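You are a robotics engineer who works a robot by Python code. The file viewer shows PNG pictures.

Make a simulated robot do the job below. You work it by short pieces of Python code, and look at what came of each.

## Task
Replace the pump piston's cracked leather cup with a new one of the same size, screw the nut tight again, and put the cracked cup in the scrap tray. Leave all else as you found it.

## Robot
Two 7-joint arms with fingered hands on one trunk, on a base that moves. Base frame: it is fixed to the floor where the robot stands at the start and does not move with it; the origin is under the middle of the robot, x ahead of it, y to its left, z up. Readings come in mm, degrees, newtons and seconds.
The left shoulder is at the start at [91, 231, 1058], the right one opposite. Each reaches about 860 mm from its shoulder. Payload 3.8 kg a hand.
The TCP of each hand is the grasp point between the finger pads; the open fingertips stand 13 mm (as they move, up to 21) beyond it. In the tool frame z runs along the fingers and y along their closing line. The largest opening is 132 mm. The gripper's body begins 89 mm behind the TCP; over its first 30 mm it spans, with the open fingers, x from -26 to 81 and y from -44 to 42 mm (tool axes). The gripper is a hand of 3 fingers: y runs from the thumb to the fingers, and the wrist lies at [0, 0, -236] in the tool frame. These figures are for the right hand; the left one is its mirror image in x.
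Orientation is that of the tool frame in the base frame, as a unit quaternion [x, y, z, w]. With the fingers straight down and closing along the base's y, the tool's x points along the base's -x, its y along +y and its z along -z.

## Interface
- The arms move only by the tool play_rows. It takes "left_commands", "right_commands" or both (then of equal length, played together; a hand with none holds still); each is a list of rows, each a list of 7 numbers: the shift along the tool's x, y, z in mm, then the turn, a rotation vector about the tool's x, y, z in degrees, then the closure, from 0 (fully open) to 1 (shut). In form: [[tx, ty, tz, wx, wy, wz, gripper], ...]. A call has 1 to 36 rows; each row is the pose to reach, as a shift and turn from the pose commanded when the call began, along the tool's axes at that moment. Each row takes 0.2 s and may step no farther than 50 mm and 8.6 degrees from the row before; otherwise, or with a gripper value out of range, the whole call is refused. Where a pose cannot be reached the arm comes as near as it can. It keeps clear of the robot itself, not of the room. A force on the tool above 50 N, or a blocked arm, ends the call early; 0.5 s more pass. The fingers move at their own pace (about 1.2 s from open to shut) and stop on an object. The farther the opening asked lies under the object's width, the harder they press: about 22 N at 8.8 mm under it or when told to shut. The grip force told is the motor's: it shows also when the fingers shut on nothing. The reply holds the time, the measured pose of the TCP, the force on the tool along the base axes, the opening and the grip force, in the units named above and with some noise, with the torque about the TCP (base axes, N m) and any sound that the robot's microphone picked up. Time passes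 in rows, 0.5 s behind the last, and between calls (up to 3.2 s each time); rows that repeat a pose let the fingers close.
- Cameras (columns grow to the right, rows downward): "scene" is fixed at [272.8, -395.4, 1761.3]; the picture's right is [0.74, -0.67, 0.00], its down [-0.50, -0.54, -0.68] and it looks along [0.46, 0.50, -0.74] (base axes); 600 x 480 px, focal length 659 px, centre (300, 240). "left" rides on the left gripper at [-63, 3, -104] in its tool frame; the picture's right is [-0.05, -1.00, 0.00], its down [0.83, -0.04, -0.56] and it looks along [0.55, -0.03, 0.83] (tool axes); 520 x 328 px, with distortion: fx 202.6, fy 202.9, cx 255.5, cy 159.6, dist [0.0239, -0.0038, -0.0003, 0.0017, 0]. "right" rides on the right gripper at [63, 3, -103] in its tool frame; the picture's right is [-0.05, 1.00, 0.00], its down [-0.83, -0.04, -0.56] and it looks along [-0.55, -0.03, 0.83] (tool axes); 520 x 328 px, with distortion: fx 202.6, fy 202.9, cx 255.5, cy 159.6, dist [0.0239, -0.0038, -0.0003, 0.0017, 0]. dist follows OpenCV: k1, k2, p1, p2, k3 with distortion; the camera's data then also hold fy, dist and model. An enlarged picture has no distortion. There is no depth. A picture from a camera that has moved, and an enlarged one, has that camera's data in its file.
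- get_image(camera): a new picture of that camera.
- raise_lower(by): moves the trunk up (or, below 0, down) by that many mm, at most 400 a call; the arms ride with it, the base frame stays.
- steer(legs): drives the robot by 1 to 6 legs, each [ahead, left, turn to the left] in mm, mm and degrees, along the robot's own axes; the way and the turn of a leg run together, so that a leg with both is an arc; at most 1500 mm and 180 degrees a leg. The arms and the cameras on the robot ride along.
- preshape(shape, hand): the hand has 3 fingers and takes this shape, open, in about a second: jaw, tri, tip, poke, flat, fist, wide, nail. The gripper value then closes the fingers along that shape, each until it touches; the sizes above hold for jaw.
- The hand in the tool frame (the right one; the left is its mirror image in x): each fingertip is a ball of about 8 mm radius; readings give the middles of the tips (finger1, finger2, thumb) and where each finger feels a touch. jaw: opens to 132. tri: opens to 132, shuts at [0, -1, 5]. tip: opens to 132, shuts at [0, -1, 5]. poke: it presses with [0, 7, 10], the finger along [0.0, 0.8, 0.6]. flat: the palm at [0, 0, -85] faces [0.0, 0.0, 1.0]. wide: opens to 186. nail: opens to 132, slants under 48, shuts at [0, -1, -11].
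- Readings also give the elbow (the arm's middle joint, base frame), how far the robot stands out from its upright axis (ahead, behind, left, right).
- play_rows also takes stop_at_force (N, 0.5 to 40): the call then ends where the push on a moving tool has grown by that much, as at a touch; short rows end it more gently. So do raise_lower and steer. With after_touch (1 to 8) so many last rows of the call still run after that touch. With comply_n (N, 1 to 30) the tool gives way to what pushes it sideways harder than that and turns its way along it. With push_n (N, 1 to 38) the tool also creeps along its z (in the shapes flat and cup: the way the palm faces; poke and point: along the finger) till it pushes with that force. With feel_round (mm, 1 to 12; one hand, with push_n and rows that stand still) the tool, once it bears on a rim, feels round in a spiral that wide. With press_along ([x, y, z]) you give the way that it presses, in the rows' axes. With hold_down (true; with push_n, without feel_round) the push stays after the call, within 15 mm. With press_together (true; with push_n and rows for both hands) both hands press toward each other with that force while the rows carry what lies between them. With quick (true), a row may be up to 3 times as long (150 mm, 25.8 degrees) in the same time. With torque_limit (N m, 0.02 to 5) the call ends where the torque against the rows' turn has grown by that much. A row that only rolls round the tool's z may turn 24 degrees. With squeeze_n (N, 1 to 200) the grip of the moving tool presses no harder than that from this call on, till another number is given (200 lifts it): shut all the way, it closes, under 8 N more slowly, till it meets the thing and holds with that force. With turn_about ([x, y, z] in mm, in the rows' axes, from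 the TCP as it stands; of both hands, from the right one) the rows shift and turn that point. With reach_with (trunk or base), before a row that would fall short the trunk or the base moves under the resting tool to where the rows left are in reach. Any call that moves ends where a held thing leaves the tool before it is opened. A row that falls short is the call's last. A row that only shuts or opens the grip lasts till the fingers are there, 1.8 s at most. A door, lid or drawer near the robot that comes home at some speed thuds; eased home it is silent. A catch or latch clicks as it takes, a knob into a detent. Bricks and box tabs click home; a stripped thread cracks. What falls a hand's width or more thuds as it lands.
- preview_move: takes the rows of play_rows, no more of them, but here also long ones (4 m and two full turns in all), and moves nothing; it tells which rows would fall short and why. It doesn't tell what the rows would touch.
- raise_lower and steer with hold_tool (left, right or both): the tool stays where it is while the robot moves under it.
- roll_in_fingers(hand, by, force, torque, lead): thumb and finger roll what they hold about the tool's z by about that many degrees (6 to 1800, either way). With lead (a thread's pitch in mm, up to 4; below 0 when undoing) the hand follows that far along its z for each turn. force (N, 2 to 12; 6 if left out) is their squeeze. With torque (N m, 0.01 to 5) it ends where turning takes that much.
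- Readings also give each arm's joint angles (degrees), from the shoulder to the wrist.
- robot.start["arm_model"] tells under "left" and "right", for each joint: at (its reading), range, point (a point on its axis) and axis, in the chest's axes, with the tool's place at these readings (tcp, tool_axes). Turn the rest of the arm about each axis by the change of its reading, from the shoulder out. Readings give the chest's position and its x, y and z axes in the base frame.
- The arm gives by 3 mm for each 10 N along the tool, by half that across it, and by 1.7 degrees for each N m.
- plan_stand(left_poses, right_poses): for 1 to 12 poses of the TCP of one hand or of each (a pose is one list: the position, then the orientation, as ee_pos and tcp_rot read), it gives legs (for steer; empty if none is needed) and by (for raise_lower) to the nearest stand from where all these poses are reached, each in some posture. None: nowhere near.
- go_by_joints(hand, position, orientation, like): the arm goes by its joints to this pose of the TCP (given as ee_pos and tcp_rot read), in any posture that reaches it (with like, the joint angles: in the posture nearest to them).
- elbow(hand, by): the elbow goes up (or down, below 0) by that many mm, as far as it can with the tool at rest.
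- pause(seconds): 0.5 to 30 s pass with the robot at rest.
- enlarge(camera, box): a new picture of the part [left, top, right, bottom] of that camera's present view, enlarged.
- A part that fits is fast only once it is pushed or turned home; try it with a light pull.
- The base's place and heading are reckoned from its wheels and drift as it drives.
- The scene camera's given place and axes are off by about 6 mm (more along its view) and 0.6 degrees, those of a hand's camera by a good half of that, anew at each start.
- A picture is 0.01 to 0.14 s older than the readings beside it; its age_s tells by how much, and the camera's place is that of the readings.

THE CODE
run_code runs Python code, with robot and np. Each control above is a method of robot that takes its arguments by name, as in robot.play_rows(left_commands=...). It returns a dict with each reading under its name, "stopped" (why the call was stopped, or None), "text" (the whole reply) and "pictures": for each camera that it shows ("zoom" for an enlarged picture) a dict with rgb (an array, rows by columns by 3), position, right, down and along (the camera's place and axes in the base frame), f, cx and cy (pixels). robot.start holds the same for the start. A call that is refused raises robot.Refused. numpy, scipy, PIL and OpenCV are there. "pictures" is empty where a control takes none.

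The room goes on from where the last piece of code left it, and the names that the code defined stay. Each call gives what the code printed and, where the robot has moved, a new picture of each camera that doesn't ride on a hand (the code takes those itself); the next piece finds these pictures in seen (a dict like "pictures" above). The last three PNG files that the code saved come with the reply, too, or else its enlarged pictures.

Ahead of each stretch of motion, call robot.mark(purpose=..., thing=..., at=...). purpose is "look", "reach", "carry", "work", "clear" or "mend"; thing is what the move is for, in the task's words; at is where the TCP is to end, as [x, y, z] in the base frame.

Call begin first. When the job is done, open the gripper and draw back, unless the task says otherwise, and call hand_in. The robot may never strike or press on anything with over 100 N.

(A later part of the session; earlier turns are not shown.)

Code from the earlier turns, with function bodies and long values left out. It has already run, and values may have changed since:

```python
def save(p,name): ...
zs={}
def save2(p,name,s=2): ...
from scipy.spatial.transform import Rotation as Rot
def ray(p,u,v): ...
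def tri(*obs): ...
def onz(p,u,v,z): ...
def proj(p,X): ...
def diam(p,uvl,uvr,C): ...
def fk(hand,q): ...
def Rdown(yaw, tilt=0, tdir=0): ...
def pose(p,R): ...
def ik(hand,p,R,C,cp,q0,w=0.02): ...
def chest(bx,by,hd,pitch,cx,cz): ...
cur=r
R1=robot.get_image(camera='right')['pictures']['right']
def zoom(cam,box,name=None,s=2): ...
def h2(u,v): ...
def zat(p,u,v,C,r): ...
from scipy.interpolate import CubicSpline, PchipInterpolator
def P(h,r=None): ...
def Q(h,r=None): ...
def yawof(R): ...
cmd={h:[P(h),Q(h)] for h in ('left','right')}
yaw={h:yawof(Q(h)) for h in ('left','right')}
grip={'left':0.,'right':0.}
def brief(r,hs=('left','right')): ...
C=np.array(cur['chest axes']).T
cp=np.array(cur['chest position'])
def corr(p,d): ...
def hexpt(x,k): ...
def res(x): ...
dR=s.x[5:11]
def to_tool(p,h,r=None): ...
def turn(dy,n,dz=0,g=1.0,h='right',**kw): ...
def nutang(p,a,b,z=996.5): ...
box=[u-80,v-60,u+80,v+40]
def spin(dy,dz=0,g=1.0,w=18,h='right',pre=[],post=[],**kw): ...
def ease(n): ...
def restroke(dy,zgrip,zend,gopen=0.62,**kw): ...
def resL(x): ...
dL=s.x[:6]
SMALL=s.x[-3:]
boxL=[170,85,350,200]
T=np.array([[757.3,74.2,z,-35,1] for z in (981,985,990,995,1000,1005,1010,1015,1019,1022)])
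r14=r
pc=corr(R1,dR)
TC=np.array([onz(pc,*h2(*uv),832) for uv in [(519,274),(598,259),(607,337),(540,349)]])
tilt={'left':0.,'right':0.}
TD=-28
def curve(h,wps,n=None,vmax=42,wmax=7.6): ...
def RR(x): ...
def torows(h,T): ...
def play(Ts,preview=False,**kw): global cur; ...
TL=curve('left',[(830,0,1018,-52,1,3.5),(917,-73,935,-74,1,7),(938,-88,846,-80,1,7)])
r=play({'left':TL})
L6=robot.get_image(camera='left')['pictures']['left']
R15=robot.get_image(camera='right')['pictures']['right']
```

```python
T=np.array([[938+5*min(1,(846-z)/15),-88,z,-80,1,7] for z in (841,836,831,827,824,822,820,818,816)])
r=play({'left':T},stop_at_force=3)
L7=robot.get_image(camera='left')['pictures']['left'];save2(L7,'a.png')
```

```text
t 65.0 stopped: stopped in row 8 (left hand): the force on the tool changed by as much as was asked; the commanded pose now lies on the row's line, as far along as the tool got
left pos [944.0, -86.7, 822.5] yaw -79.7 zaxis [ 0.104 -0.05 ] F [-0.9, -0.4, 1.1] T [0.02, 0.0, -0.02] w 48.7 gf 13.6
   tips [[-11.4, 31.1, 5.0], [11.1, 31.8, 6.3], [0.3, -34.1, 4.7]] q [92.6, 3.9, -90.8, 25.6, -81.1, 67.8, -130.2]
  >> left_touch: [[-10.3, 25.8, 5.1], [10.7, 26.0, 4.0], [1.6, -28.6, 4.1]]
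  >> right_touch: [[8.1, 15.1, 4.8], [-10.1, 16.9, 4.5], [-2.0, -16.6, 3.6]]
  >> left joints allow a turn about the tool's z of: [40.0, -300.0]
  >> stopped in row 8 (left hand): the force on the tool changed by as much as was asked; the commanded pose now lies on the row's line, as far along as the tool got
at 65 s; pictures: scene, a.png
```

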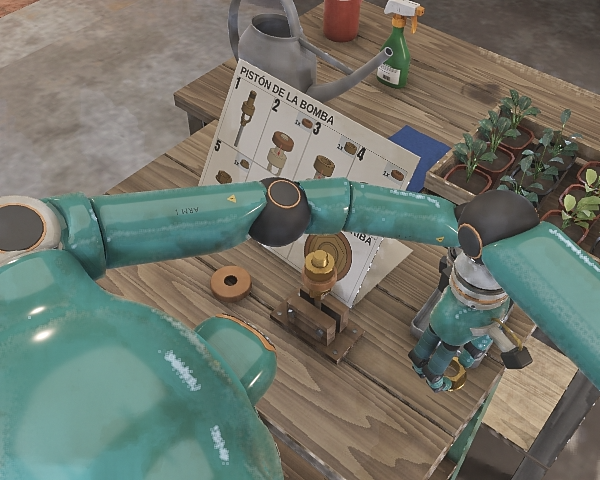

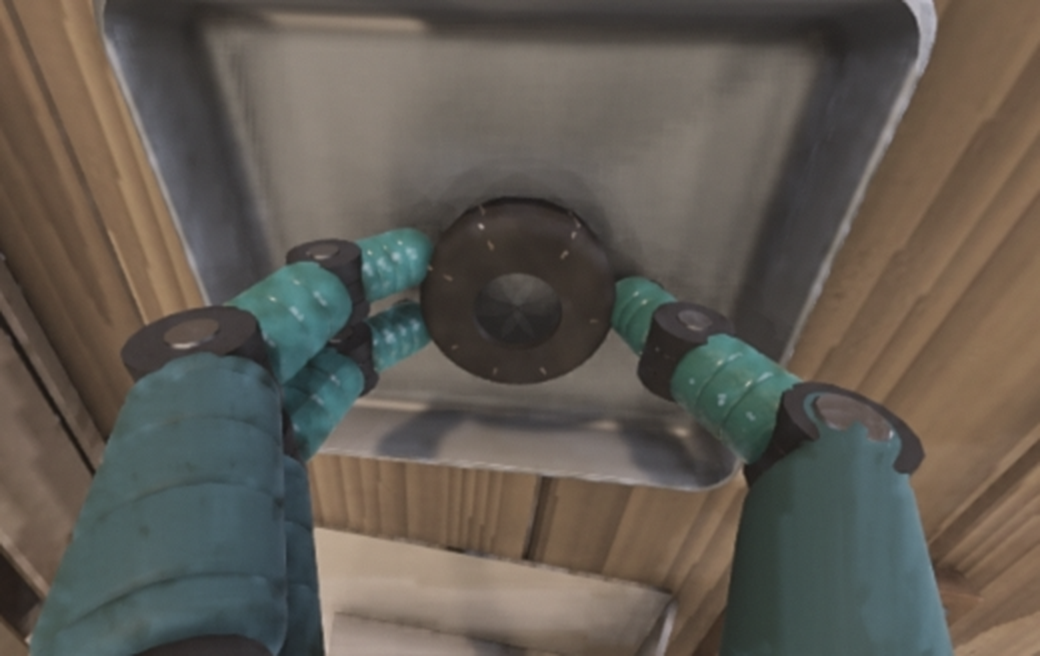

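```python
p=cmd['left'][0];y=yaw['left']
T0=np.array([[p[0],p[1],p[2],y,0.46,7],[p[0],p[1],p[2]+1,y,0.46,7],[p[0]-1,p[1],p[2]+15,y,0.46,7],[p[0]-4,p[1]+2,p[2]+42,y,0.46,7]])
robot.mark(purpose='clear',thing='cracked leather cup',at=[float(a) for a in T0[-1,:3]])
sv=(list(cmd['left']),yaw['left'],grip['left'],tilt['left'])
cmd['left']=[T0[-1,:3],RR(T0[-1])];grip['left']=0.46
TL=curve('left',[(915,-68,965,-73,0.46,6),(835,5,1050,-58,0.44,3),(745,160,1058,-42,0.42,0),(660,380,985,-30,0.38,0),(626,495,880,-25,0.36,0)],vmax=47)
cmd['left'],yaw['left'],grip['left'],tilt['left']=sv
print(len(TL));play({'left':np.vstack([T0,TL])},preview=True)
r=play({'left':T0})
L8=robot.get_image(camera='left')['pictures']['left'];save2(L8,'a.png')
```

```text
22
every row is in reach
left fingertips at the last pose, as now bent (base frame): [[649.0, 518.0, 871.0], [628.0, 529.0, 869.0], [610.0, 463.0, 872.0]]
t 66.2 stopped: None
left pos [938.6, -84.0, 862.5] yaw -79.5 zaxis [ 0.109 -0.065] F [-0.3, 0.0, 0.5] T [-0.01, 0.0, -0.03] w 70.6 gf 0.0
   tips [[-12.4, 44.1, 6.3], [12.3, 44.3, 5.8], [0.1, -44.4, 4.1]] q [96.3, 12.2, -90.6, 40.5, -81.4, 68.9, -122.8]
  >> right_touch: [[8.4, 15.1, 5.0], [-10.0, 17.1, 5.7], [-1.6, -17.2, 3.7]]
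  >> left joints allow a turn about the tool's z of: [50.0, -300.0]
at 66 s; pictures: scene, a.png
```

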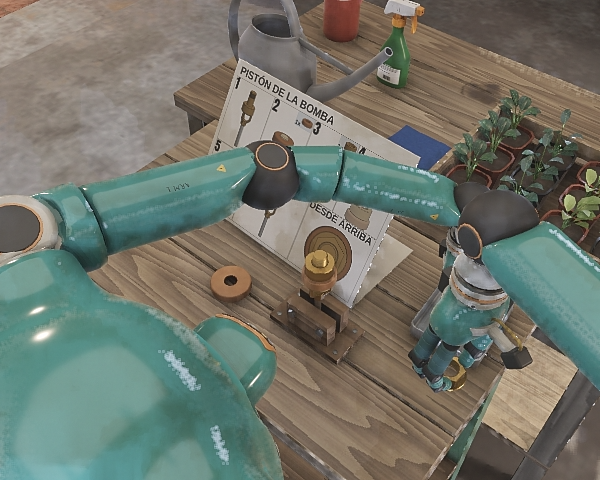

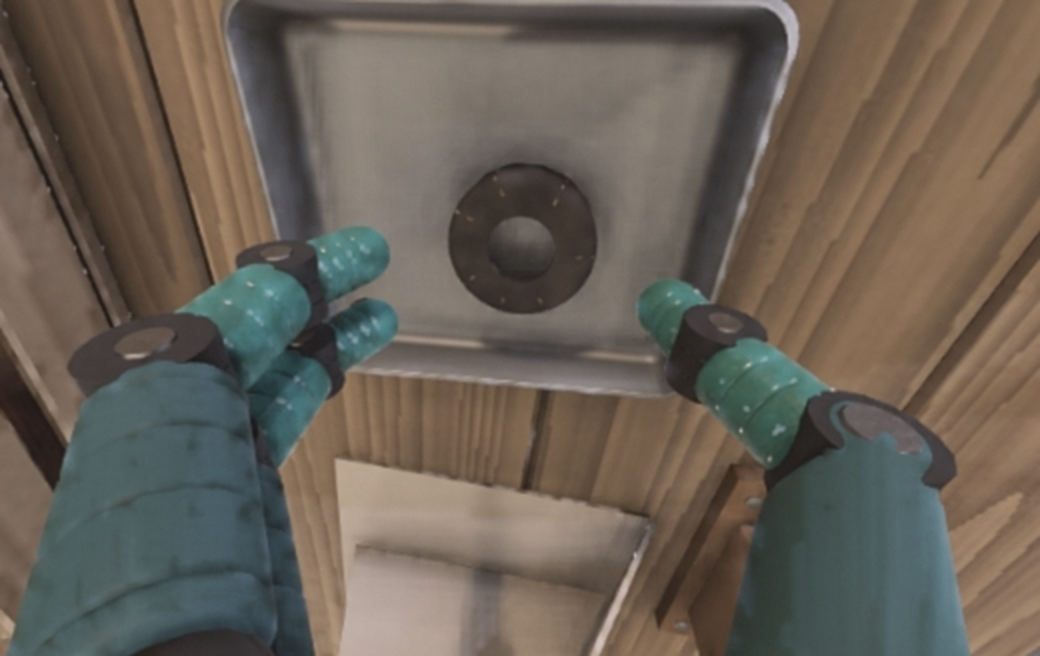

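```python
errs=[]
def err(h='left'):
    dp=P(h)-cmd[h][0];dr=(Q(h)*cmd[h][1].inv()).as_rotvec(degrees=True);print('meas-cmd',dp.round(1),dr.round(2));return dp,dr
err()
robot.mark(purpose='reach',thing='new leather cup',at=[626,495,880])
r=play({'left':TL});errs.append(err());r16=r;print(r['left_elbow'])
L9=robot.get_image(camera='left')['pictures']['left'];save2(L9,'b.png')
u,v=proj(L9,SMALL);zs['L9n']=zoom('left',[u-70,v-44,u+70,v+44],'a.png')
```

```text
meas-cmd [-1.4  0.7 -2. ] [-0.46 -0.1  -0.04]
t 71.1 stopped: None
left pos [626.4, 494.8, 875.3] yaw -25.3 zaxis [ 0.008 -0.008] F [-0.2, -1.0, -0.6] T [0.01, 0.0, -0.03] w 84.0 gf 0.1
   tips [[-11.9, 49.4, 6.3], [12.4, 50.1, 5.8], [-0.8, -50.9, 3.6]] q [78.2, 113.7, -103.7, 109.9, -79.7, 53.8, -108.4]
  >> right_touch: [[7.9, 15.0, 5.3], [-10.3, 16.4, 5.1], [-2.1, -16.2, 4.4]]
  >> left joints allow a turn about the tool's z of: [60.0, -280.0]
meas-cmd [ 0.4 -0.2 -4.7] [-0.46 -0.48 -0.29]
[378.0, 494.8, 1281.5]
at 71 s; pictures: scene, b.png, a.png
```

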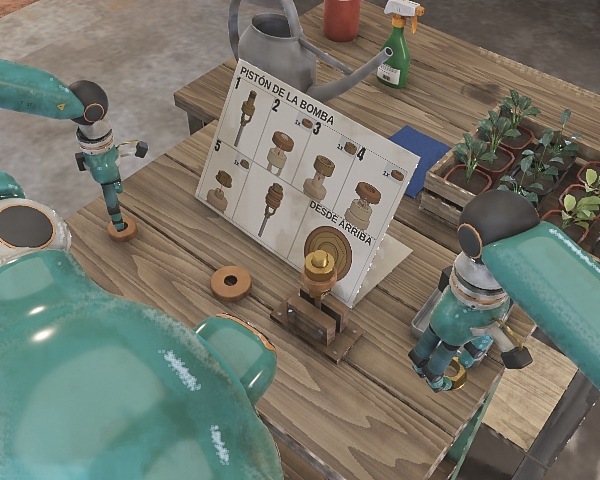

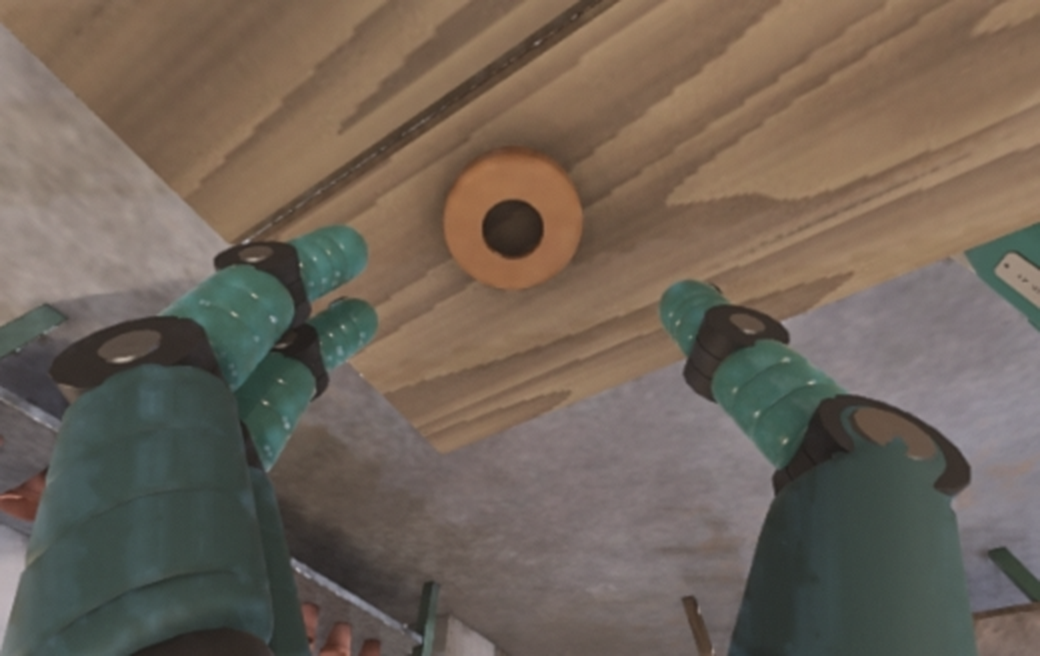

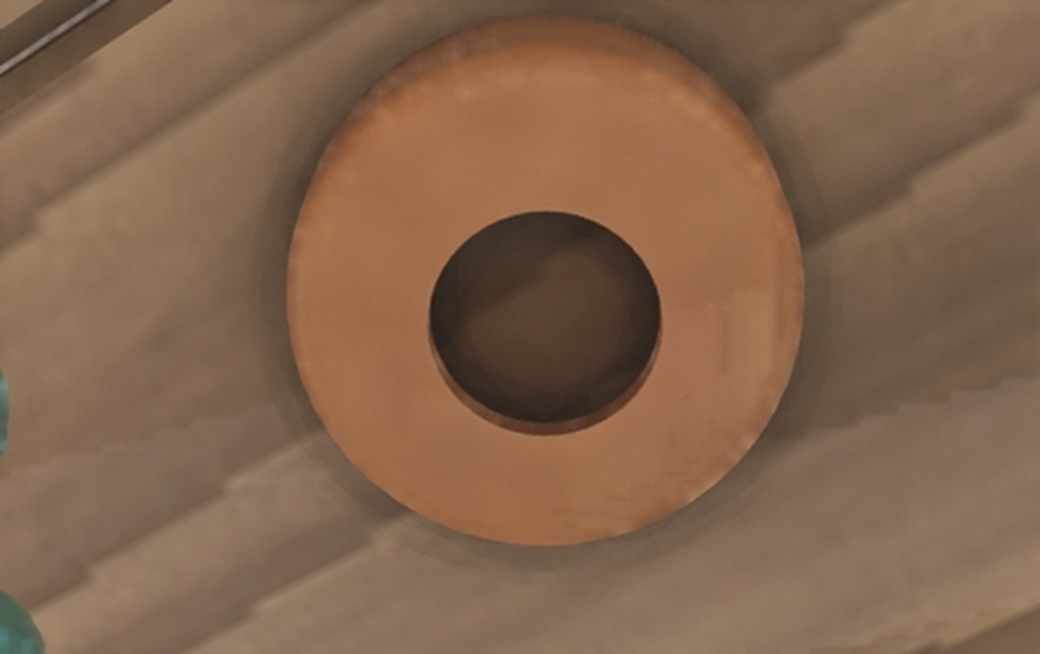

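```python
pc=corr(zs['L9n'],dL)
X,e=tri((pc,*h2(545,323)),(corr(zs['L2s'],dL),*h2(561,306)),(corr(zs['L1s'],dL),*h2(507,349)));print(X,e)
for zt in (818,821,824):
    c=onz(pc,*h2(545,323),zt)
    print(zt,c.round(1),'hole',np.linalg.norm(onz(pc,*h2(428,323),zt)-onz(pc,*h2(662,323),zt)).round(2),'outer',np.linalg.norm(onz(pc,*h2(287,290),zt-6)-onz(pc,*h2(804,290),zt-6)).round(2))
po=to_tool(corr(zs['L5n'],dL),'left',r14)
for zt in (-6,-4,-2):
    print(zt,onz(po,*h2(519,402),zt).round(1),'hole',np.linalg.norm(onz(po,*h2(392,395),zt)-onz(po,*h2(646,395),zt)).round(2),'outer',np.linalg.norm(onz(po,*h2(240,350),zt+6)-onz(po,*h2(800,350),zt+6)).round(2))
```

```text
[626.4 495.4 821.4] [0.6, 1.2, 0.7]
818 [625.7 496.1 818. ] hole 25.77 outer 58.36
821 [626.8 495.7 821. ] hole 25.29 outer 57.3
824 [627.9 495.3 824. ] hole 24.8 outer 56.24
-6 [ 0.   0.5 -6. ] hole 24.65 outer 56.34
-4 [ 1.3  0.4 -4. ] hole 25.17 outer 57.46
-2 [ 2.6  0.2 -2. ] hole 25.69 outer 58.57
at 71 s; pictures: none, as the robot has not moved
```

```python
cmd['left']=[P('left')+np.array([0,0,0.3]),Rot.from_rotvec([-0.42,-0.35,-0.2],degrees=True)*Rdown(-25)]
robot.mark(purpose='reach',thing='new leather cup',at=[626.7,495.2,818.7])
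T=np.array([[626.5,495,866,-25,0.37],[626.7,495.2,847,-25,0.39],[626.7,495.2,831,-25,0.42],[626.7,495.2,822,-25,0.43],[626.7,495.2,818.9,-25,0.43],[626.7,495.2,818.9,-25,1],[626.7,495.2,818.9,-25,1]])
r=play({'left':T},squeeze_n=14);r17=r;err()
zs['L10n']=zoom('left',boxL,'a.png')
```

```text
t 74.0 stopped: None
left pos [625.5, 494.7, 818.9] yaw -24.8 zaxis [-0.002  0.002] F [0.4, -0.1, 0.3] T [0.0, 0.0, 0.02] w 49.3 gf 13.7
   tips [[-11.5, 33.2, 5.3], [12.1, 33.0, 5.2], [0.4, -33.6, 4.5]] q [72.5, 106.7, -106.6, 106.2, -82.4, 45.3, -105.4]
  >> left_mean force: [0.21, 0.16, 0.02]
  >> left_touch: [[-10.2, 27.4, 5.2], [8.8, 27.8, 5.2], [0.8, -26.2, 3.5]]
  >> right_mean force: [0.24, 0.07, -0.53]
  >> right_touch: [[8.9, 14.8, 4.5], [-9.7, 16.1, 4.7], [-2.1, -16.6, 3.9]]
  >> left joints allow a turn about the tool's z of: [60.0, -270.0]
meas-cmd [-1.2 -0.5  0. ] [0.14 0.09 0.18]
at 74 s; pictures: scene, a.png
```

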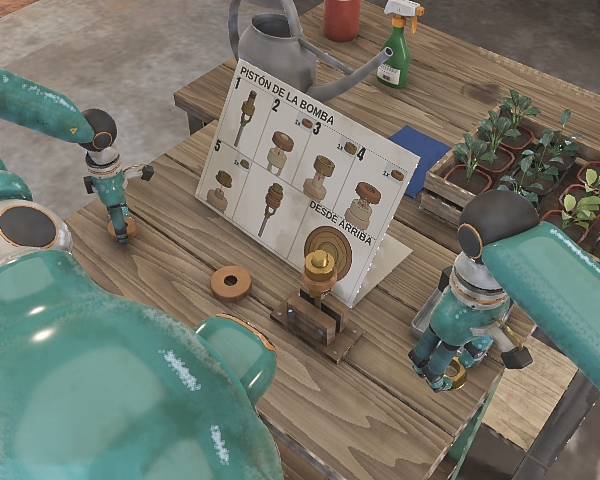

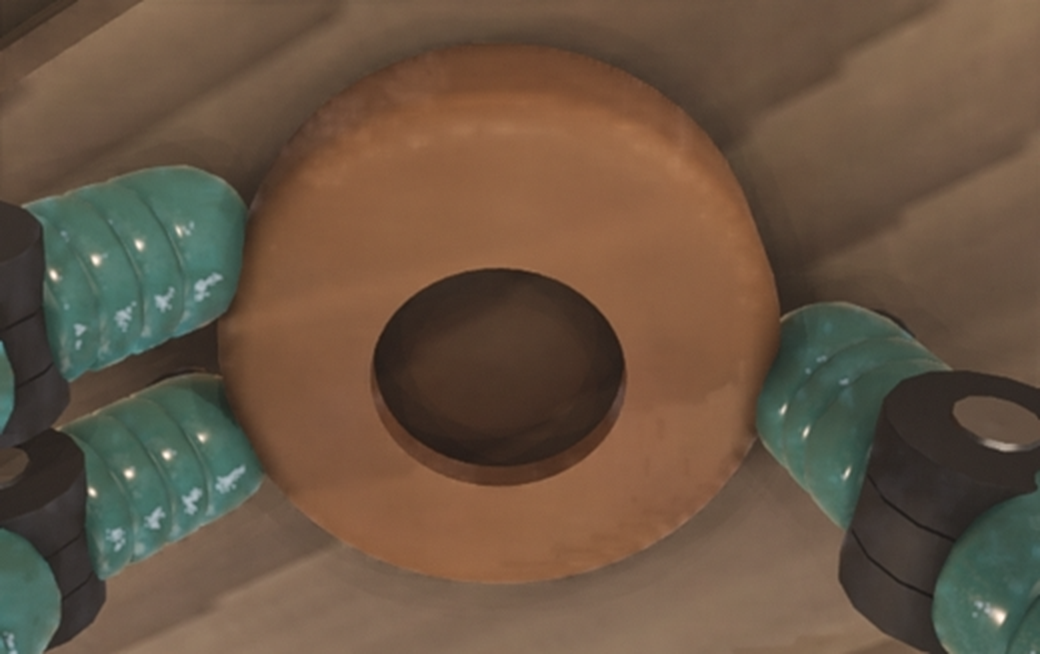

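```python
TL=curve('left',[(628,490,870,-25,1),(665,380,990,-29,1),(735,170,1052,-34,1),(757,74,1032,-35,1)],vmax=44)
robot.mark(purpose='carry',thing='new leather cup',at=[757,74,1032])
r=play({'left':TL});r18=r;err()
zs['L11n']=zoom('left',boxL,'a.png');zs['R18n']=zoom('right',[215,220,315,300],'b.png');zs['S18']=zoom('scene',[275,205,375,285],'c.png',1)
```

```text
t 77.8 stopped: None
left pos [757.5, 74.0, 1029.4] yaw -34.9 zaxis [-0.002  0.001] F [0.6, -0.2, -0.2] T [-0.02, -0.01, 0.01] w 49.2 gf 13.7
   tips [[-11.5, 33.2, 5.3], [12.1, 33.0, 5.2], [0.4, -33.6, 4.5]] q [106.0, 59.3, -81.7, 110.4, -74.6, 84.3, -52.6]
  >> left_touch: [[-9.2, 27.5, 5.4], [8.7, 27.8, 5.4], [1.2, -27.8, 4.2]]
  >> right_touch: [[8.7, 14.7, 4.8], [-10.1, 15.8, 4.5], [-1.6, -17.4, 3.9]]
  >> left joints allow a turn about the tool's z of: [120.0, -230.0]
meas-cmd [ 0.5 -0.  -2.6] [0.03 0.11 0.09]
at 78 s; pictures: scene, a.png, b.png, c.png
```

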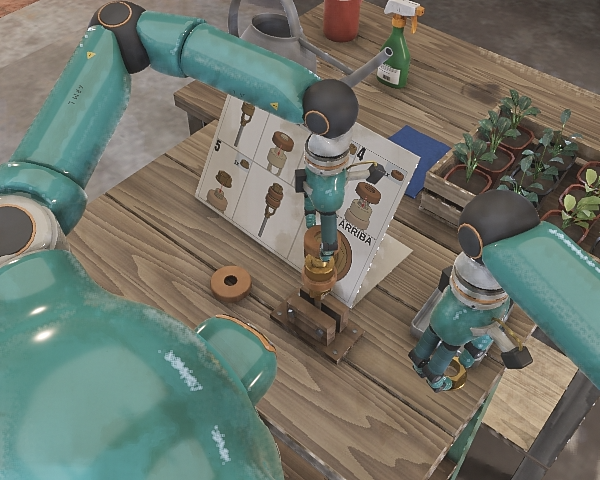

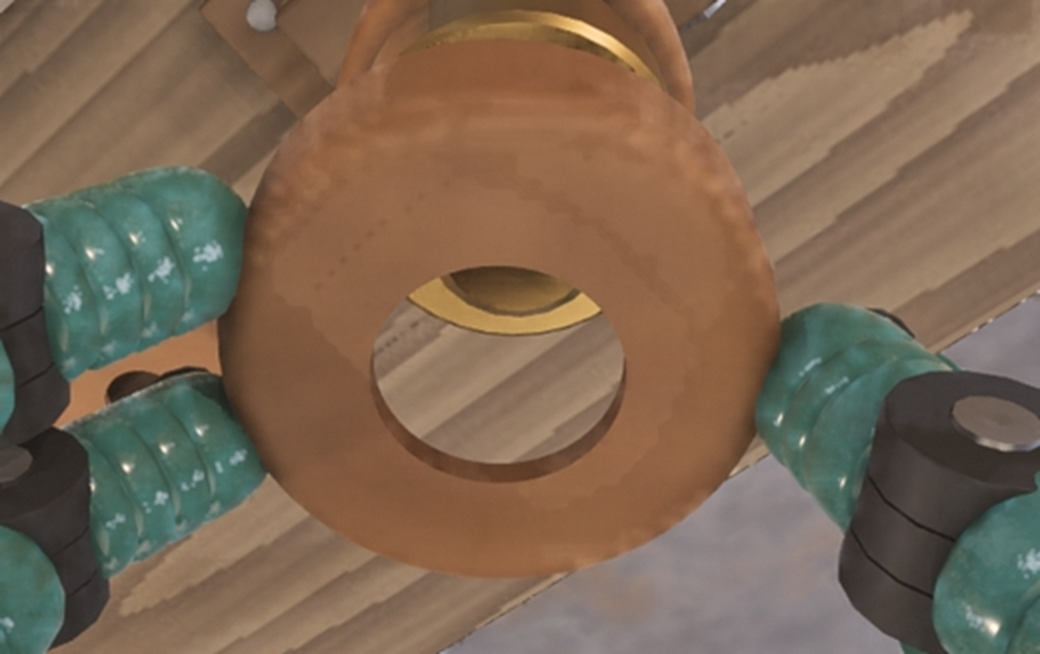

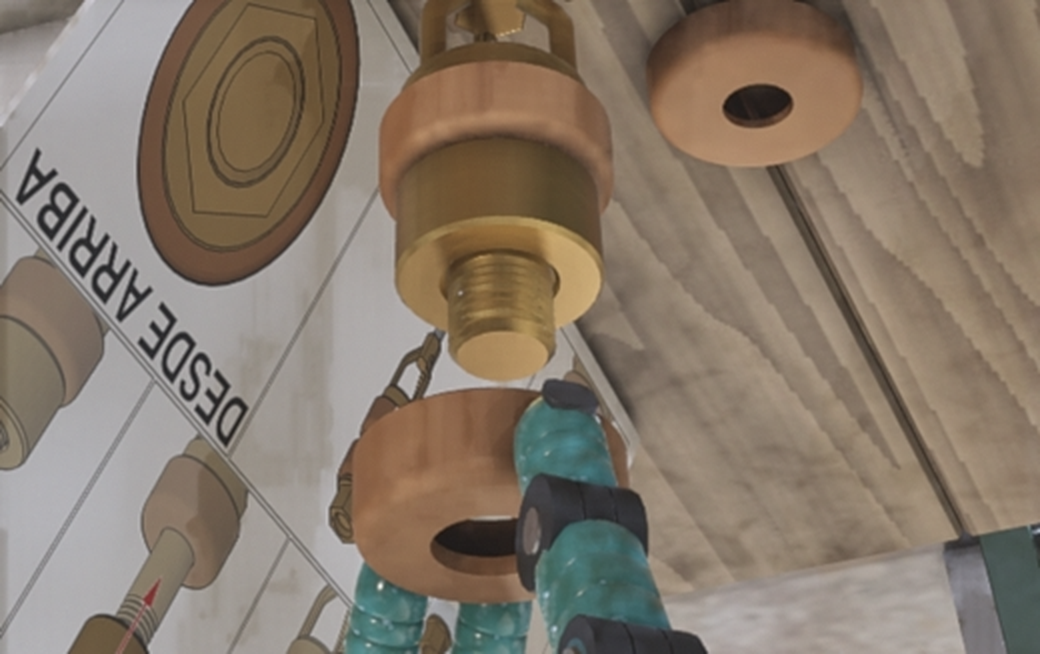

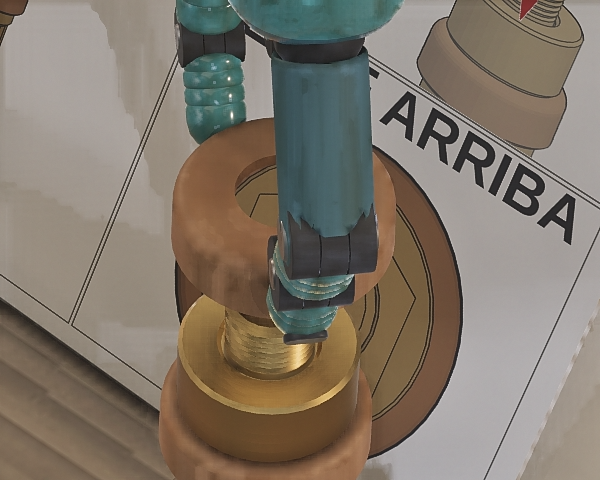

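```python
pn=to_tool(corr(zs['L11n'],dL),'left',r18)
for zt in (-4.5,-3,-1.5):
    a=onz(pn,*h2(497,265),zt);b=onz(pn,*h2(501,482),zt)
    print(zt,((a+b)/2).round(1),np.linalg.norm(a-b).round(2),np.linalg.norm(onz(pn,*h2(371,370),zt)-onz(pn,*h2(627,370),zt)).round(2))
for zt in (-4.5,):
    a=onz(po,*h2(517,295),zt);b=onz(po,*h2(521,510),zt);print('old',((a+b)/2).round(1),np.linalg.norm(a-b).round(2))
# spacer top: near and far edges in the same picture
pw=corr(zs['L11n'],dL)
for zt in (976,978,980):
    a=onz(pw,*h2(512,17),zt);b=onz(pw,*h2(512,336),zt);print('spacer',zt,((a+b)/2).round(1),np.linalg.norm(a-b).round(1))
pw5=corr(zs['L5n'],dL)
for zt in (978,):
    a=onz(pw5,*h2(522,37),zt);b=onz(pw5,*h2(522,367),zt);print('spacer at lift-off',zt,((a+b)/2).round(1),np.linalg.norm(a-b).round(1))
a=onz(pn,*h2(497,265),-2.8);b=onz(pn,*h2(501,482),-2.8);cin=(a+b)/2
CW=P('left')+Q('left').apply(cin);print(CW)
pr=corr(zs['R18n'],dR)
print(proj(pr,[757.5,74.5,997])*2,proj(pr,[757.5,74.5,1022])*2,proj(pr,CW-[0,0,10])*2)
ps=zs['S18'];print(proj(ps,[757.5,74.5,970]),proj(ps,CW-[0,0,10]))
```

```text
-4.5 [-2.   2.6 -4.5] 25.07 25.23
-3 [-1.1  2.6 -3. ] 25.45 25.61
-1.5 [-0.2  2.5 -1.5] 25.84 26.0
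old [ 1.8  0.3 -4.5] 25.41
spacer 976 [756.7  75.4 976. ] 47.8
spacer 978 [757.4  75.  978. ] 47.2
spacer 980 [758.1  74.6 980. ] 46.5
spacer at lift-off 978 [756.   74.7 978. ] 47.1
[ 759.74789993   75.55041397 1032.19664724]
[502.98333553 380.17205712] [507.23852141 501.4699224 ] [497.87797309 506.49320879]
[305.81886884 352.33306614] [315.32273339 211.68813311]
at 78 s; pictures: none, as the robot has not moved
```

```python
robot.mark(purpose='carry',thing='new leather cup',at=[754.5,73.8,979])
T=np.array([[755,73.9,1027,-35,1]]+[[754.1,73.8,z,-35,1] for z in (1022,1017,1012,1007,1003,999,995,991,987,984,982,980,978,976)])
r=play({'left':T},stop_at_force=5);r19=r
zs['L12n']=zoom('left',boxL,'a.png');zs['R19n']=zoom('right',[215,210,315,280],'b.png')
```

```text
t 81.4 stopped: stopped in row 15 (left hand): the force on the tool changed by as much as was asked; the commanded pose now lies on the row's line, as far along as the tool got
left pos [755.2, 72.9, 979.1] yaw -34.8 zaxis [-0.001  0.003] F [0.1, -0.4, 0.7] T [0.02, -0.03, -0.02] w 49.1 gf 13.5
   tips [[-11.5, 33.2, 5.3], [12.1, 33.0, 5.2], [0.4, -33.6, 4.5]] q [101.2, 57.6, -84.9, 112.0, -80.4, 79.5, -50.6]
  >> left_touch: [[-10.0, 27.9, 5.3], [9.1, 28.1, 4.8], [1.3, -27.2, 4.1]]
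  >> right_touch: [[8.3, 15.1, 5.0], [-10.1, 15.9, 4.7], [-2.1, -16.4, 3.3]]
  >> left joints allow a turn about the tool's z of: [120.0, -250.0]
  >> stopped in row 15 (left hand): the force on the tool changed by as much as was asked; the commanded pose now lies on the row's line, as far along as the tool got
at 81 s; pictures: scene, a.png, b.png
```

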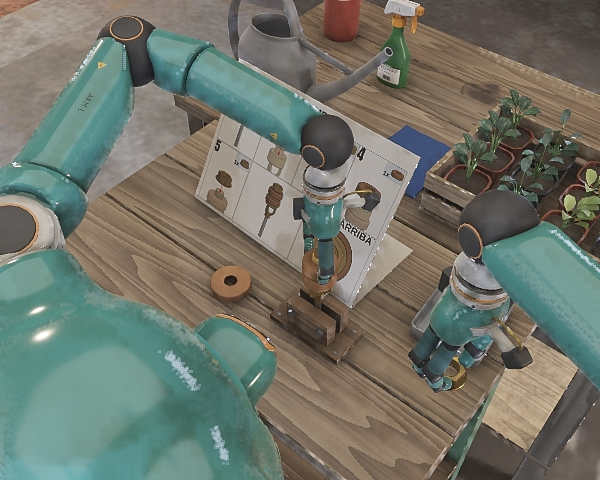

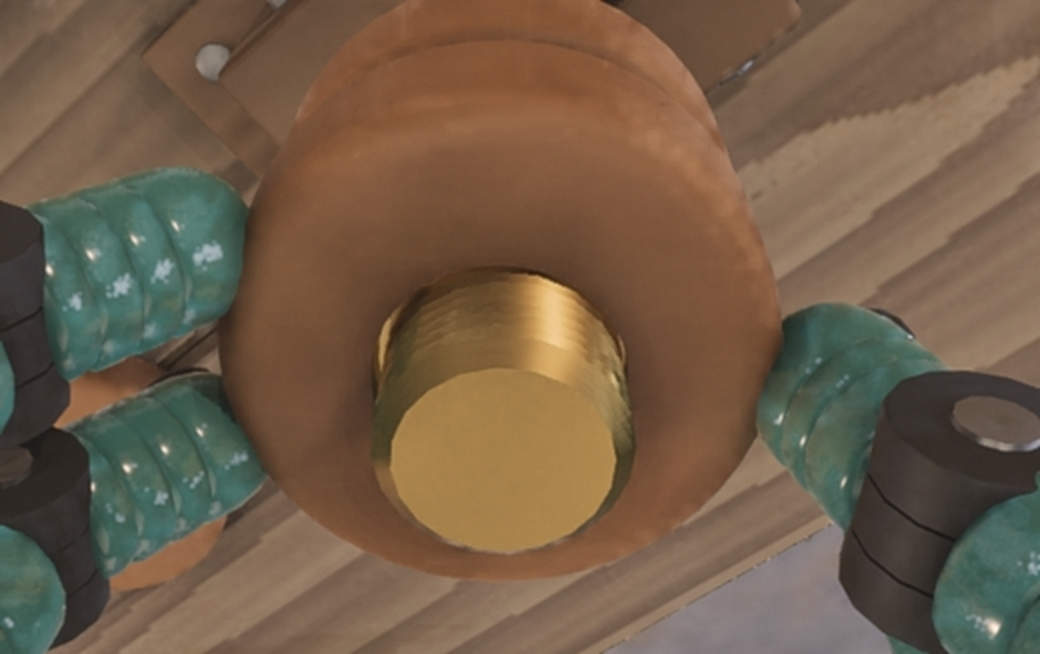

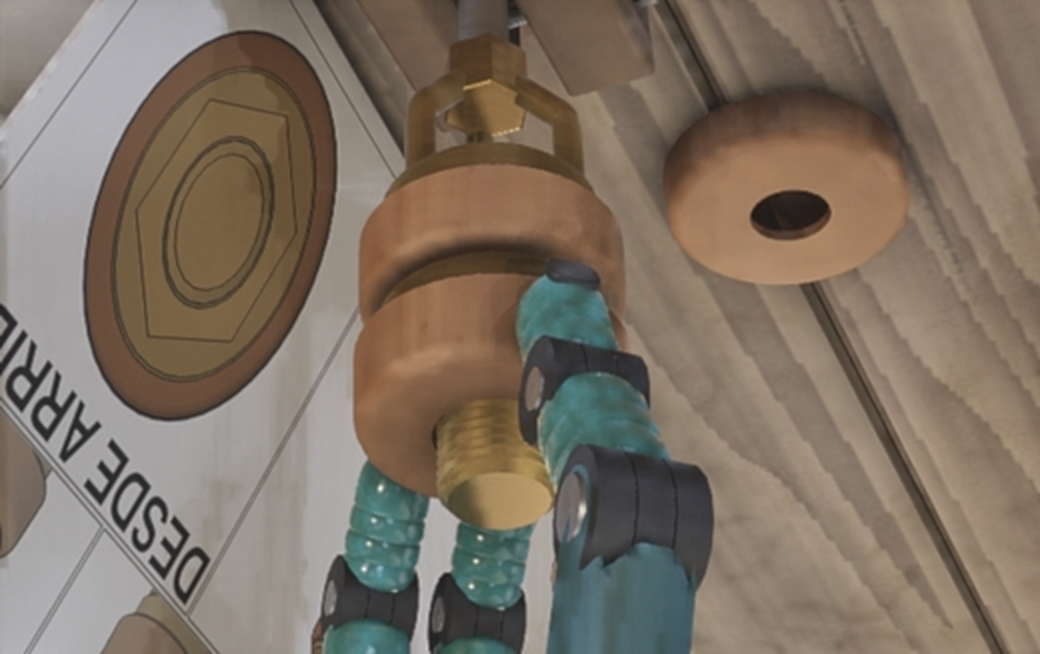

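```python
p=cmd['left'][0];y=yaw['left']
T0=np.array([[p[0],p[1],p[2],y,0.40],[p[0],p[1],p[2]+3,y,0.40],[p[0],p[1],p[2]+18,y,0.40],[p[0],p[1],p[2]+42,y,0.38]])
robot.mark(purpose='clear',thing='new leather cup',at=[float(a) for a in T0[-1,:3]])
r=play({'left':T0});err()
zs['R20n']=zoom('right',[215,210,315,280],'b.png')
TL=curve('left',[(752,130,1055,-10,0.3),(735,340,1070,62,0.1)],wmax=8.2)
TR=curve('right',[(715,-110,1082,97,1),(750,45,1055,128,1),(757.5,74.8,1030,135.2,1)],n=len(TL))
print(np.c_[TR[:,:4],TL[:,:4]].round(0))
play({'right':TR,'left':TL},preview=True)
```

```text
t 82.7 stopped: None
left pos [755.8, 74.7, 1021.2] yaw -34.8 zaxis [-0.002  0.001] F [0.3, -0.2, 0.6] T [0.01, 0.02, -0.01] w 79.0 gf 0.0
   tips [[-11.7, 48.2, 4.8], [11.6, 48.6, 5.0], [-0.2, -49.7, 3.8]] q [104.5, 59.1, -82.1, 111.3, -75.9, 83.4, -51.8]
  >> right_touch: [[8.1, 14.6, 4.4], [-10.5, 15.6, 4.4], [-1.8, -17.0, 4.4]]
  >> left joints allow a turn about the tool's z of: [120.0, -230.0]
meas-cmd [0.6 1.8 0.1] [0.03 0.11 0.  ]
[[ 692. -206. 1090.   80.  755.   79. 1026.  -32.]
 [ 696. -189. 1089.   83.  754.   90. 1035.  -27.]
 [ 703. -163. 1087.   87.  753.  109. 1047.  -19.]
 [ 709. -137. 1085.   92.  752.  128. 1055.  -11.]
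 [ 715. -112. 1082.   97.  751.  149. 1058.   -3.]
 [ 720.  -87. 1080.  101.  749.  170. 1061.    6.]
 [ 726.  -62. 1077.  106.  748.  192. 1063.   14.]
 [ 731.  -37. 1074.  111.  746.  215. 1065.   22.]
 [ 737.  -12. 1070.  116.  744.  238. 1067.   30.]
 [ 742.   11. 1065.  121.  742.  262. 1068.   38.]
 [ 747.   34. 1059.  126.  740.  287. 1069.   46.]
 [ 753.   55. 1049.  130.  737.  313. 1070.   54.]
 [ 756.   68. 1037.  134.  736.  331. 1070.   59.]
 [ 758.   75. 1030.  135.  735.  340. 1070.   62.]]
every row is in reach
left fingertips at the last pose, as now bent (base frame): [[698.0, 374.0, 1065.0], [687.0, 353.0, 1065.0], [778.0, 318.0, 1066.0]]
right fingertips at the last pose, as now bent (base frame): [[752.0, 53.0, 1024.0], [733.0, 68.0, 1024.0], [772.0, 90.0, 1025.0]]
at 83 s; pictures: scene, b.png
```

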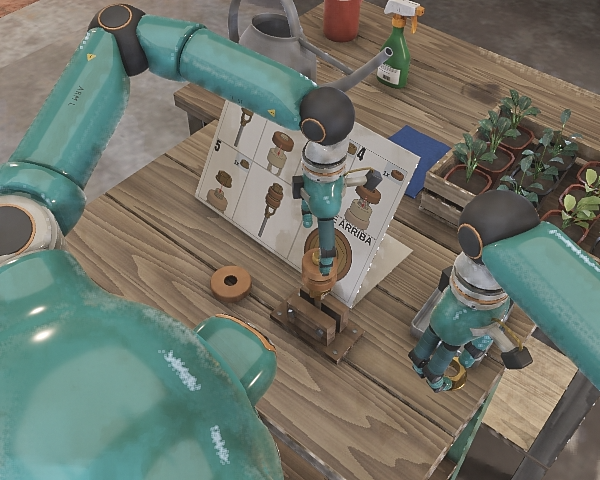

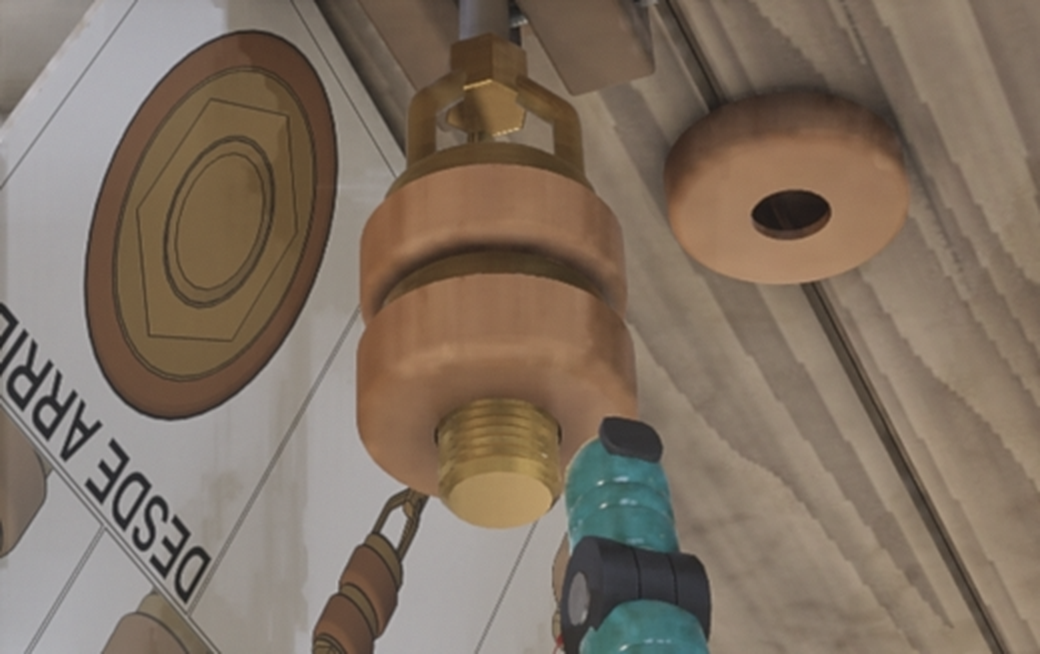

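```python
robot.mark(purpose='carry',thing='nut',at=[757.5,74.8,1030])
r=play({'right':TR,'left':TL});r21=r;err('right')
zs['R21n']=zoom('right',[box[0],box[1]-25,box[2],box[3]-10],'a.png');zs['S21']=zoom('scene',[275,215,375,295],'b.png',1)
L13=robot.get_image(camera='left')['pictures']['left'];u,v=proj(corr(L13,dL),[757.5,74.5,990]);print(u,v)
boxS=[u-45,v-30,u+45,v+30]
zs['L13n']=zoom('left',boxS,'c.png')
```

```text
t 85.9 stopped: None
right pos [755.8, 74.6, 1028.6] yaw -224.9 zaxis [-0.002 -0.006] F [-0.5, 0.1, -0.5] T [0.02, -0.02, 0.02] w 26.7 gf 22.0
   tips [[12.3, 18.2, 4.9], [-11.8, 20.6, 5.1], [0.0, -21.3, 4.3]] q [111.4, 15.9, -77.1, 74.3, 102.8, -89.1, -143.6]
left pos [733.7, 343.2, 1069.6] yaw 61.8 zaxis [-0.003 -0.007] F [-0.2, 0.3, -0.6] T [-0.02, 0.01, 0.0] w 118.4 gf 0.0
   tips [[-13.0, 66.8, 5.0], [11.6, 67.3, 6.2], [-0.6, -68.6, 4.2]] q [103.1, 97.8, -85.9, 109.2, -71.3, 89.5, 4.1]
  >> right_touch: [[8.0, 13.1, 4.3], [-10.5, 15.9, 5.0], [-1.4, -16.6, 4.0]]
  >> left joints allow a turn about the tool's z of: [170.0, -170.0]
  >> right joints allow a turn about the tool's z of: [340.0, -30.0]
meas-cmd [-1.7 -0.2 -1.4] [-0.32  0.13 -0.12]
345.05264433535655 253.44743069737495
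at 86 s; pictures: scene, a.png, b.png, c.png
```

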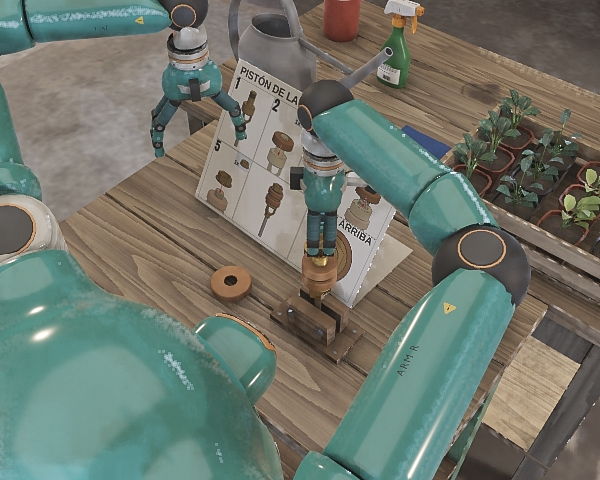

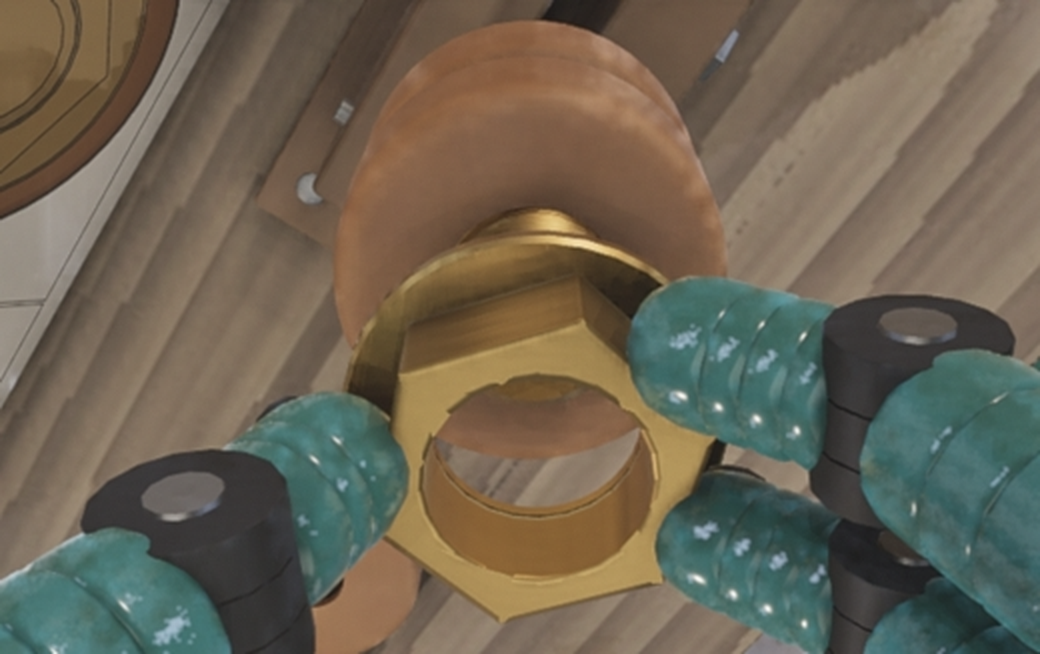

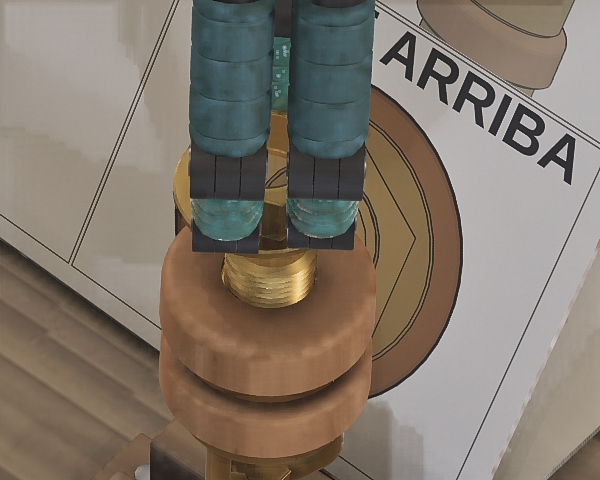

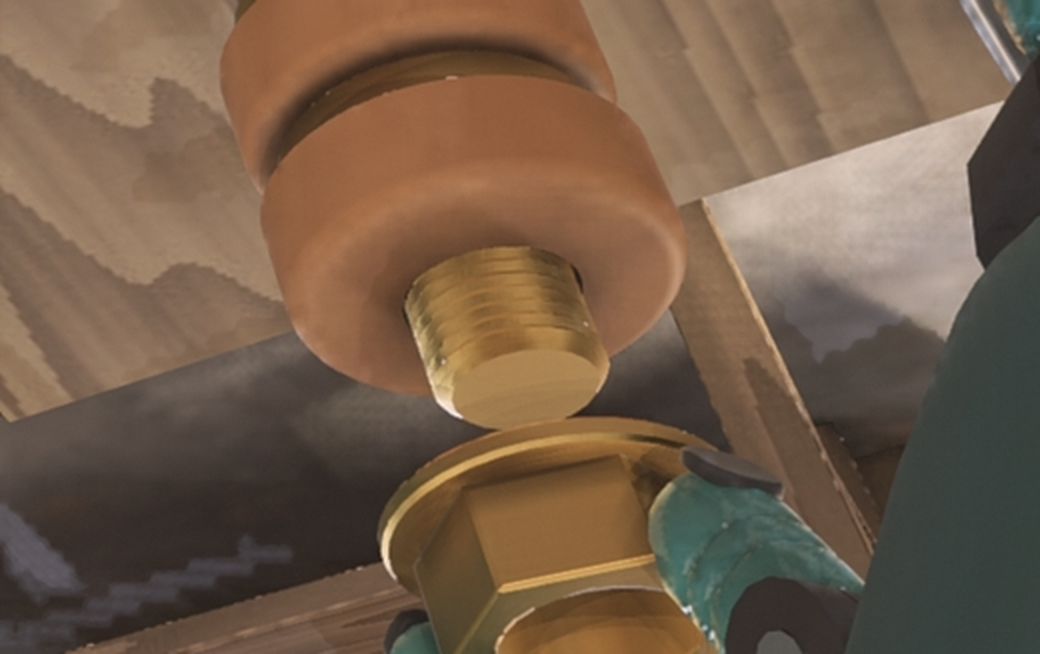

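```python
def play(Ts,preview=False,keep=False,**kw):
    global cur
    a={h+'_commands':torows(h,T) for h,T in Ts.items()}
    if preview: print(robot.preview_move(**a)['text']);return
    r=robot.play_rows(**a,**kw);cur=r
    for h,T in Ts.items():
        if r['stopped'] or 'push_n' in kw or 'comply_n' in kw:
            y=yawof(Q(h));ym=y+360*round((np.mean([yaw[h],T[-1][3]])-y)/360)
            if keep:
                if abs(ym-T[-1][3])<1: ym=T[-1][3]
                cmd[h]=[np.array([T[-1][0],T[-1][1],P(h)[2]+0.5]),Rdown(ym)]
            else: cmd[h]=[P(h),Q(h)]
            yaw[h]=ym
        else:
            cmd[h]=[np.array(T[-1][:3]),RR(T[-1])];yaw[h]=T[-1][3]
        grip[h]=T[-1][4];tilt[h]=T[-1][5] if len(T[-1])>5 else 0
    brief(r,tuple(Ts));return r
robot.mark(purpose='carry',thing='nut',at=[758.7,74.2,1004])
T=np.array([[758.7,74.2,z,135.2,1] for z in (1026,1021,1017,1014,1011,1009,1007,1005.5,1004,1002.5,1001)])
r=play({'right':T},stop_at_force=4,keep=True,squeeze_n=200);r22=r
zs['R22n']=zoom('right',box,'a.png');zs['L14n']=zoom('left',boxS,'c.png')
```

```text
t 88.6 stopped: stopped in row 11 (right hand): the force on the tool changed by as much as was asked; the commanded pose now lies on the row's line, as far along as the tool got
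right pos [759.1, 71.0, 1004.5] yaw -225.0 zaxis [-0.002 -0.004] F [1.4, -1.9, 1.1] T [0.02, -0.03, 0.01] w 26.9 gf 21.9
   tips [[12.3, 18.2, 4.9], [-11.8, 20.6, 5.1], [0.0, -21.3, 4.3]] q [108.9, 15.6, -78.2, 75.4, 100.6, -87.2, -143.1]
  >> right_touch: [[7.8, 15.3, 5.1], [-9.6, 16.8, 4.5], [-2.4, -16.7, 3.5]]
  >> right joints allow a turn about the tool's z of: [340.0, -30.0]
  >> stopped in row 11 (right hand): the force on the tool changed by as much as was asked; the commanded pose now lies on the row's line, as far along as the tool got
at 89 s; pictures: scene, a.png, c.png
```

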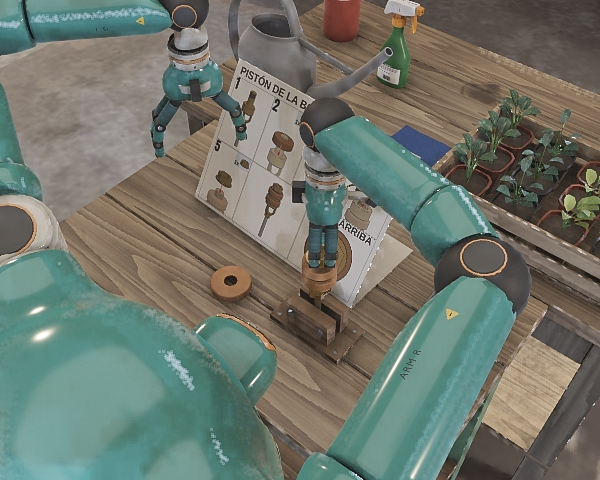

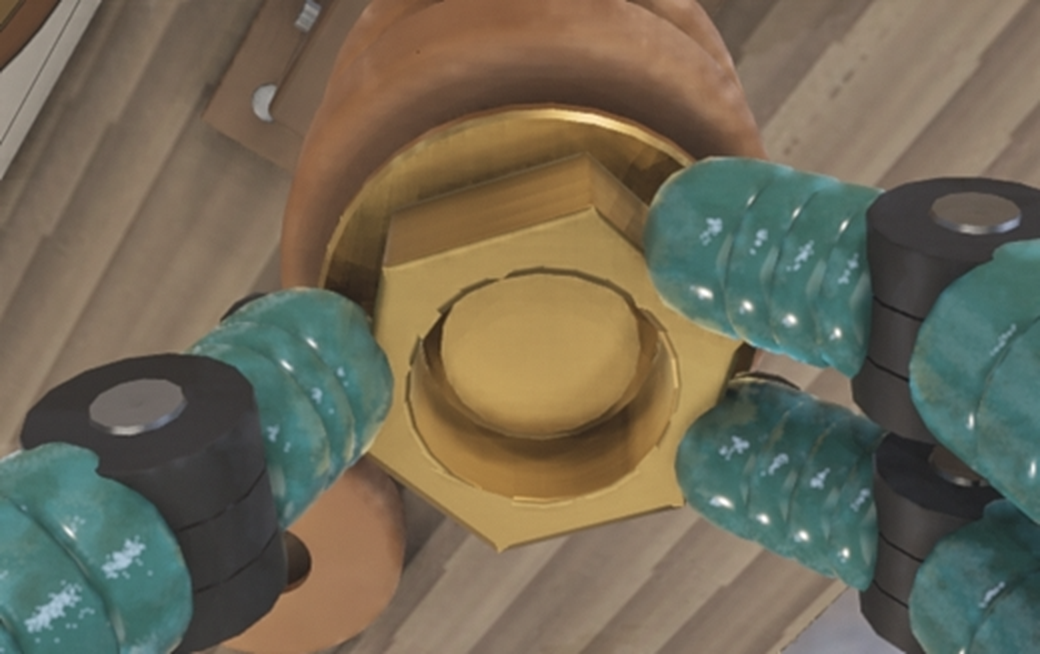

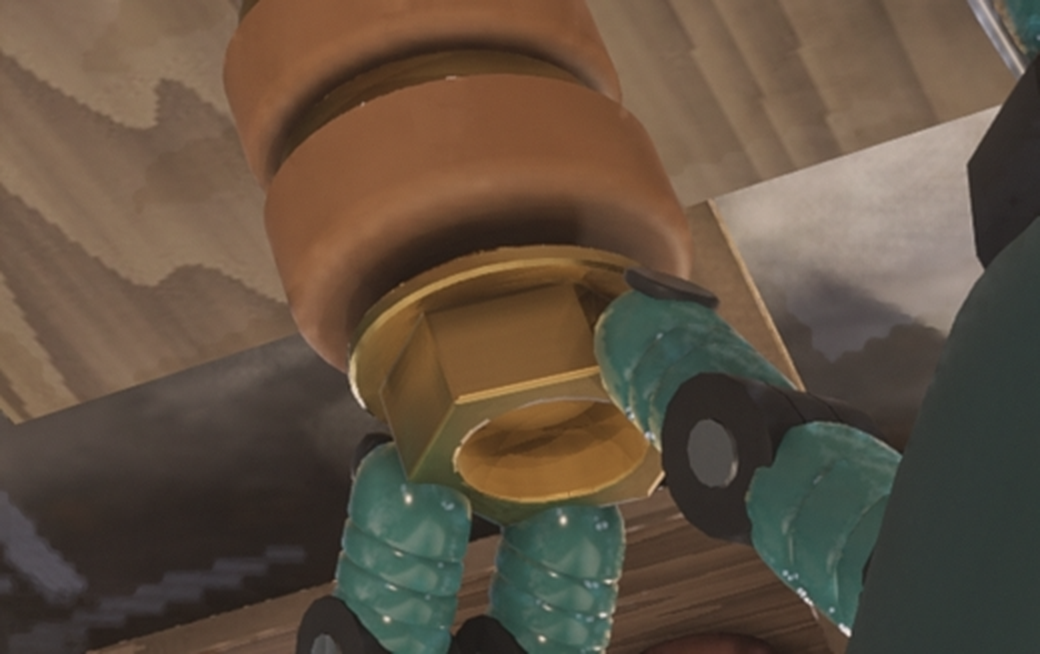

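```python
AX=np.array([757.4,74.7])
def xy(ps,o=1.2): 
    a=np.radians(ps-135.2-25);return AX+o*np.array([np.cos(a),np.sin(a)])
robot.mark(purpose='work',thing='nut',at=[757.5,74.7,1002])
z0=cmd['right'][0][2];print(z0)
T=[[758.7,74.2,z0-1.2,135.2,1]]
for a in ease(21):
    ps=135.2-300*a;T.append([*xy(ps),z0-1.2-1.7*a,ps,1])
try: r=play({'right':np.array(T)},torque_limit=0.4,keep=True)
except robot.Refused as e: print('refused',e)
zs['R23n']=zoom('right',box,'a.png');zs['L15n']=zoom('left',boxS,'c.png')
```

```text
1005.0
t 93.5 stopped: None
right pos [758.4, 75.8, 1001.7] yaw -165.1 zaxis [-0.002 -0.002] F [2.4, 1.9, 3.5] T [0.05, 0.02, 0.04] w 27.0 gf 22.1
   tips [[11.7, 17.5, 3.7], [-11.9, 21.0, 4.1], [0.0, -21.3, 4.3]] q [127.4, 14.3, -105.6, 74.5, 128.9, -67.2, 147.3]
  >> right_touch: [[7.7, 13.7, 4.1], [-10.0, 15.7, 4.3], [-0.3, -16.9, 4.0]]
  >> right joints allow a turn about the tool's z of: [40.0, -330.0]
at 93 s; pictures: scene, a.png, c.png
```

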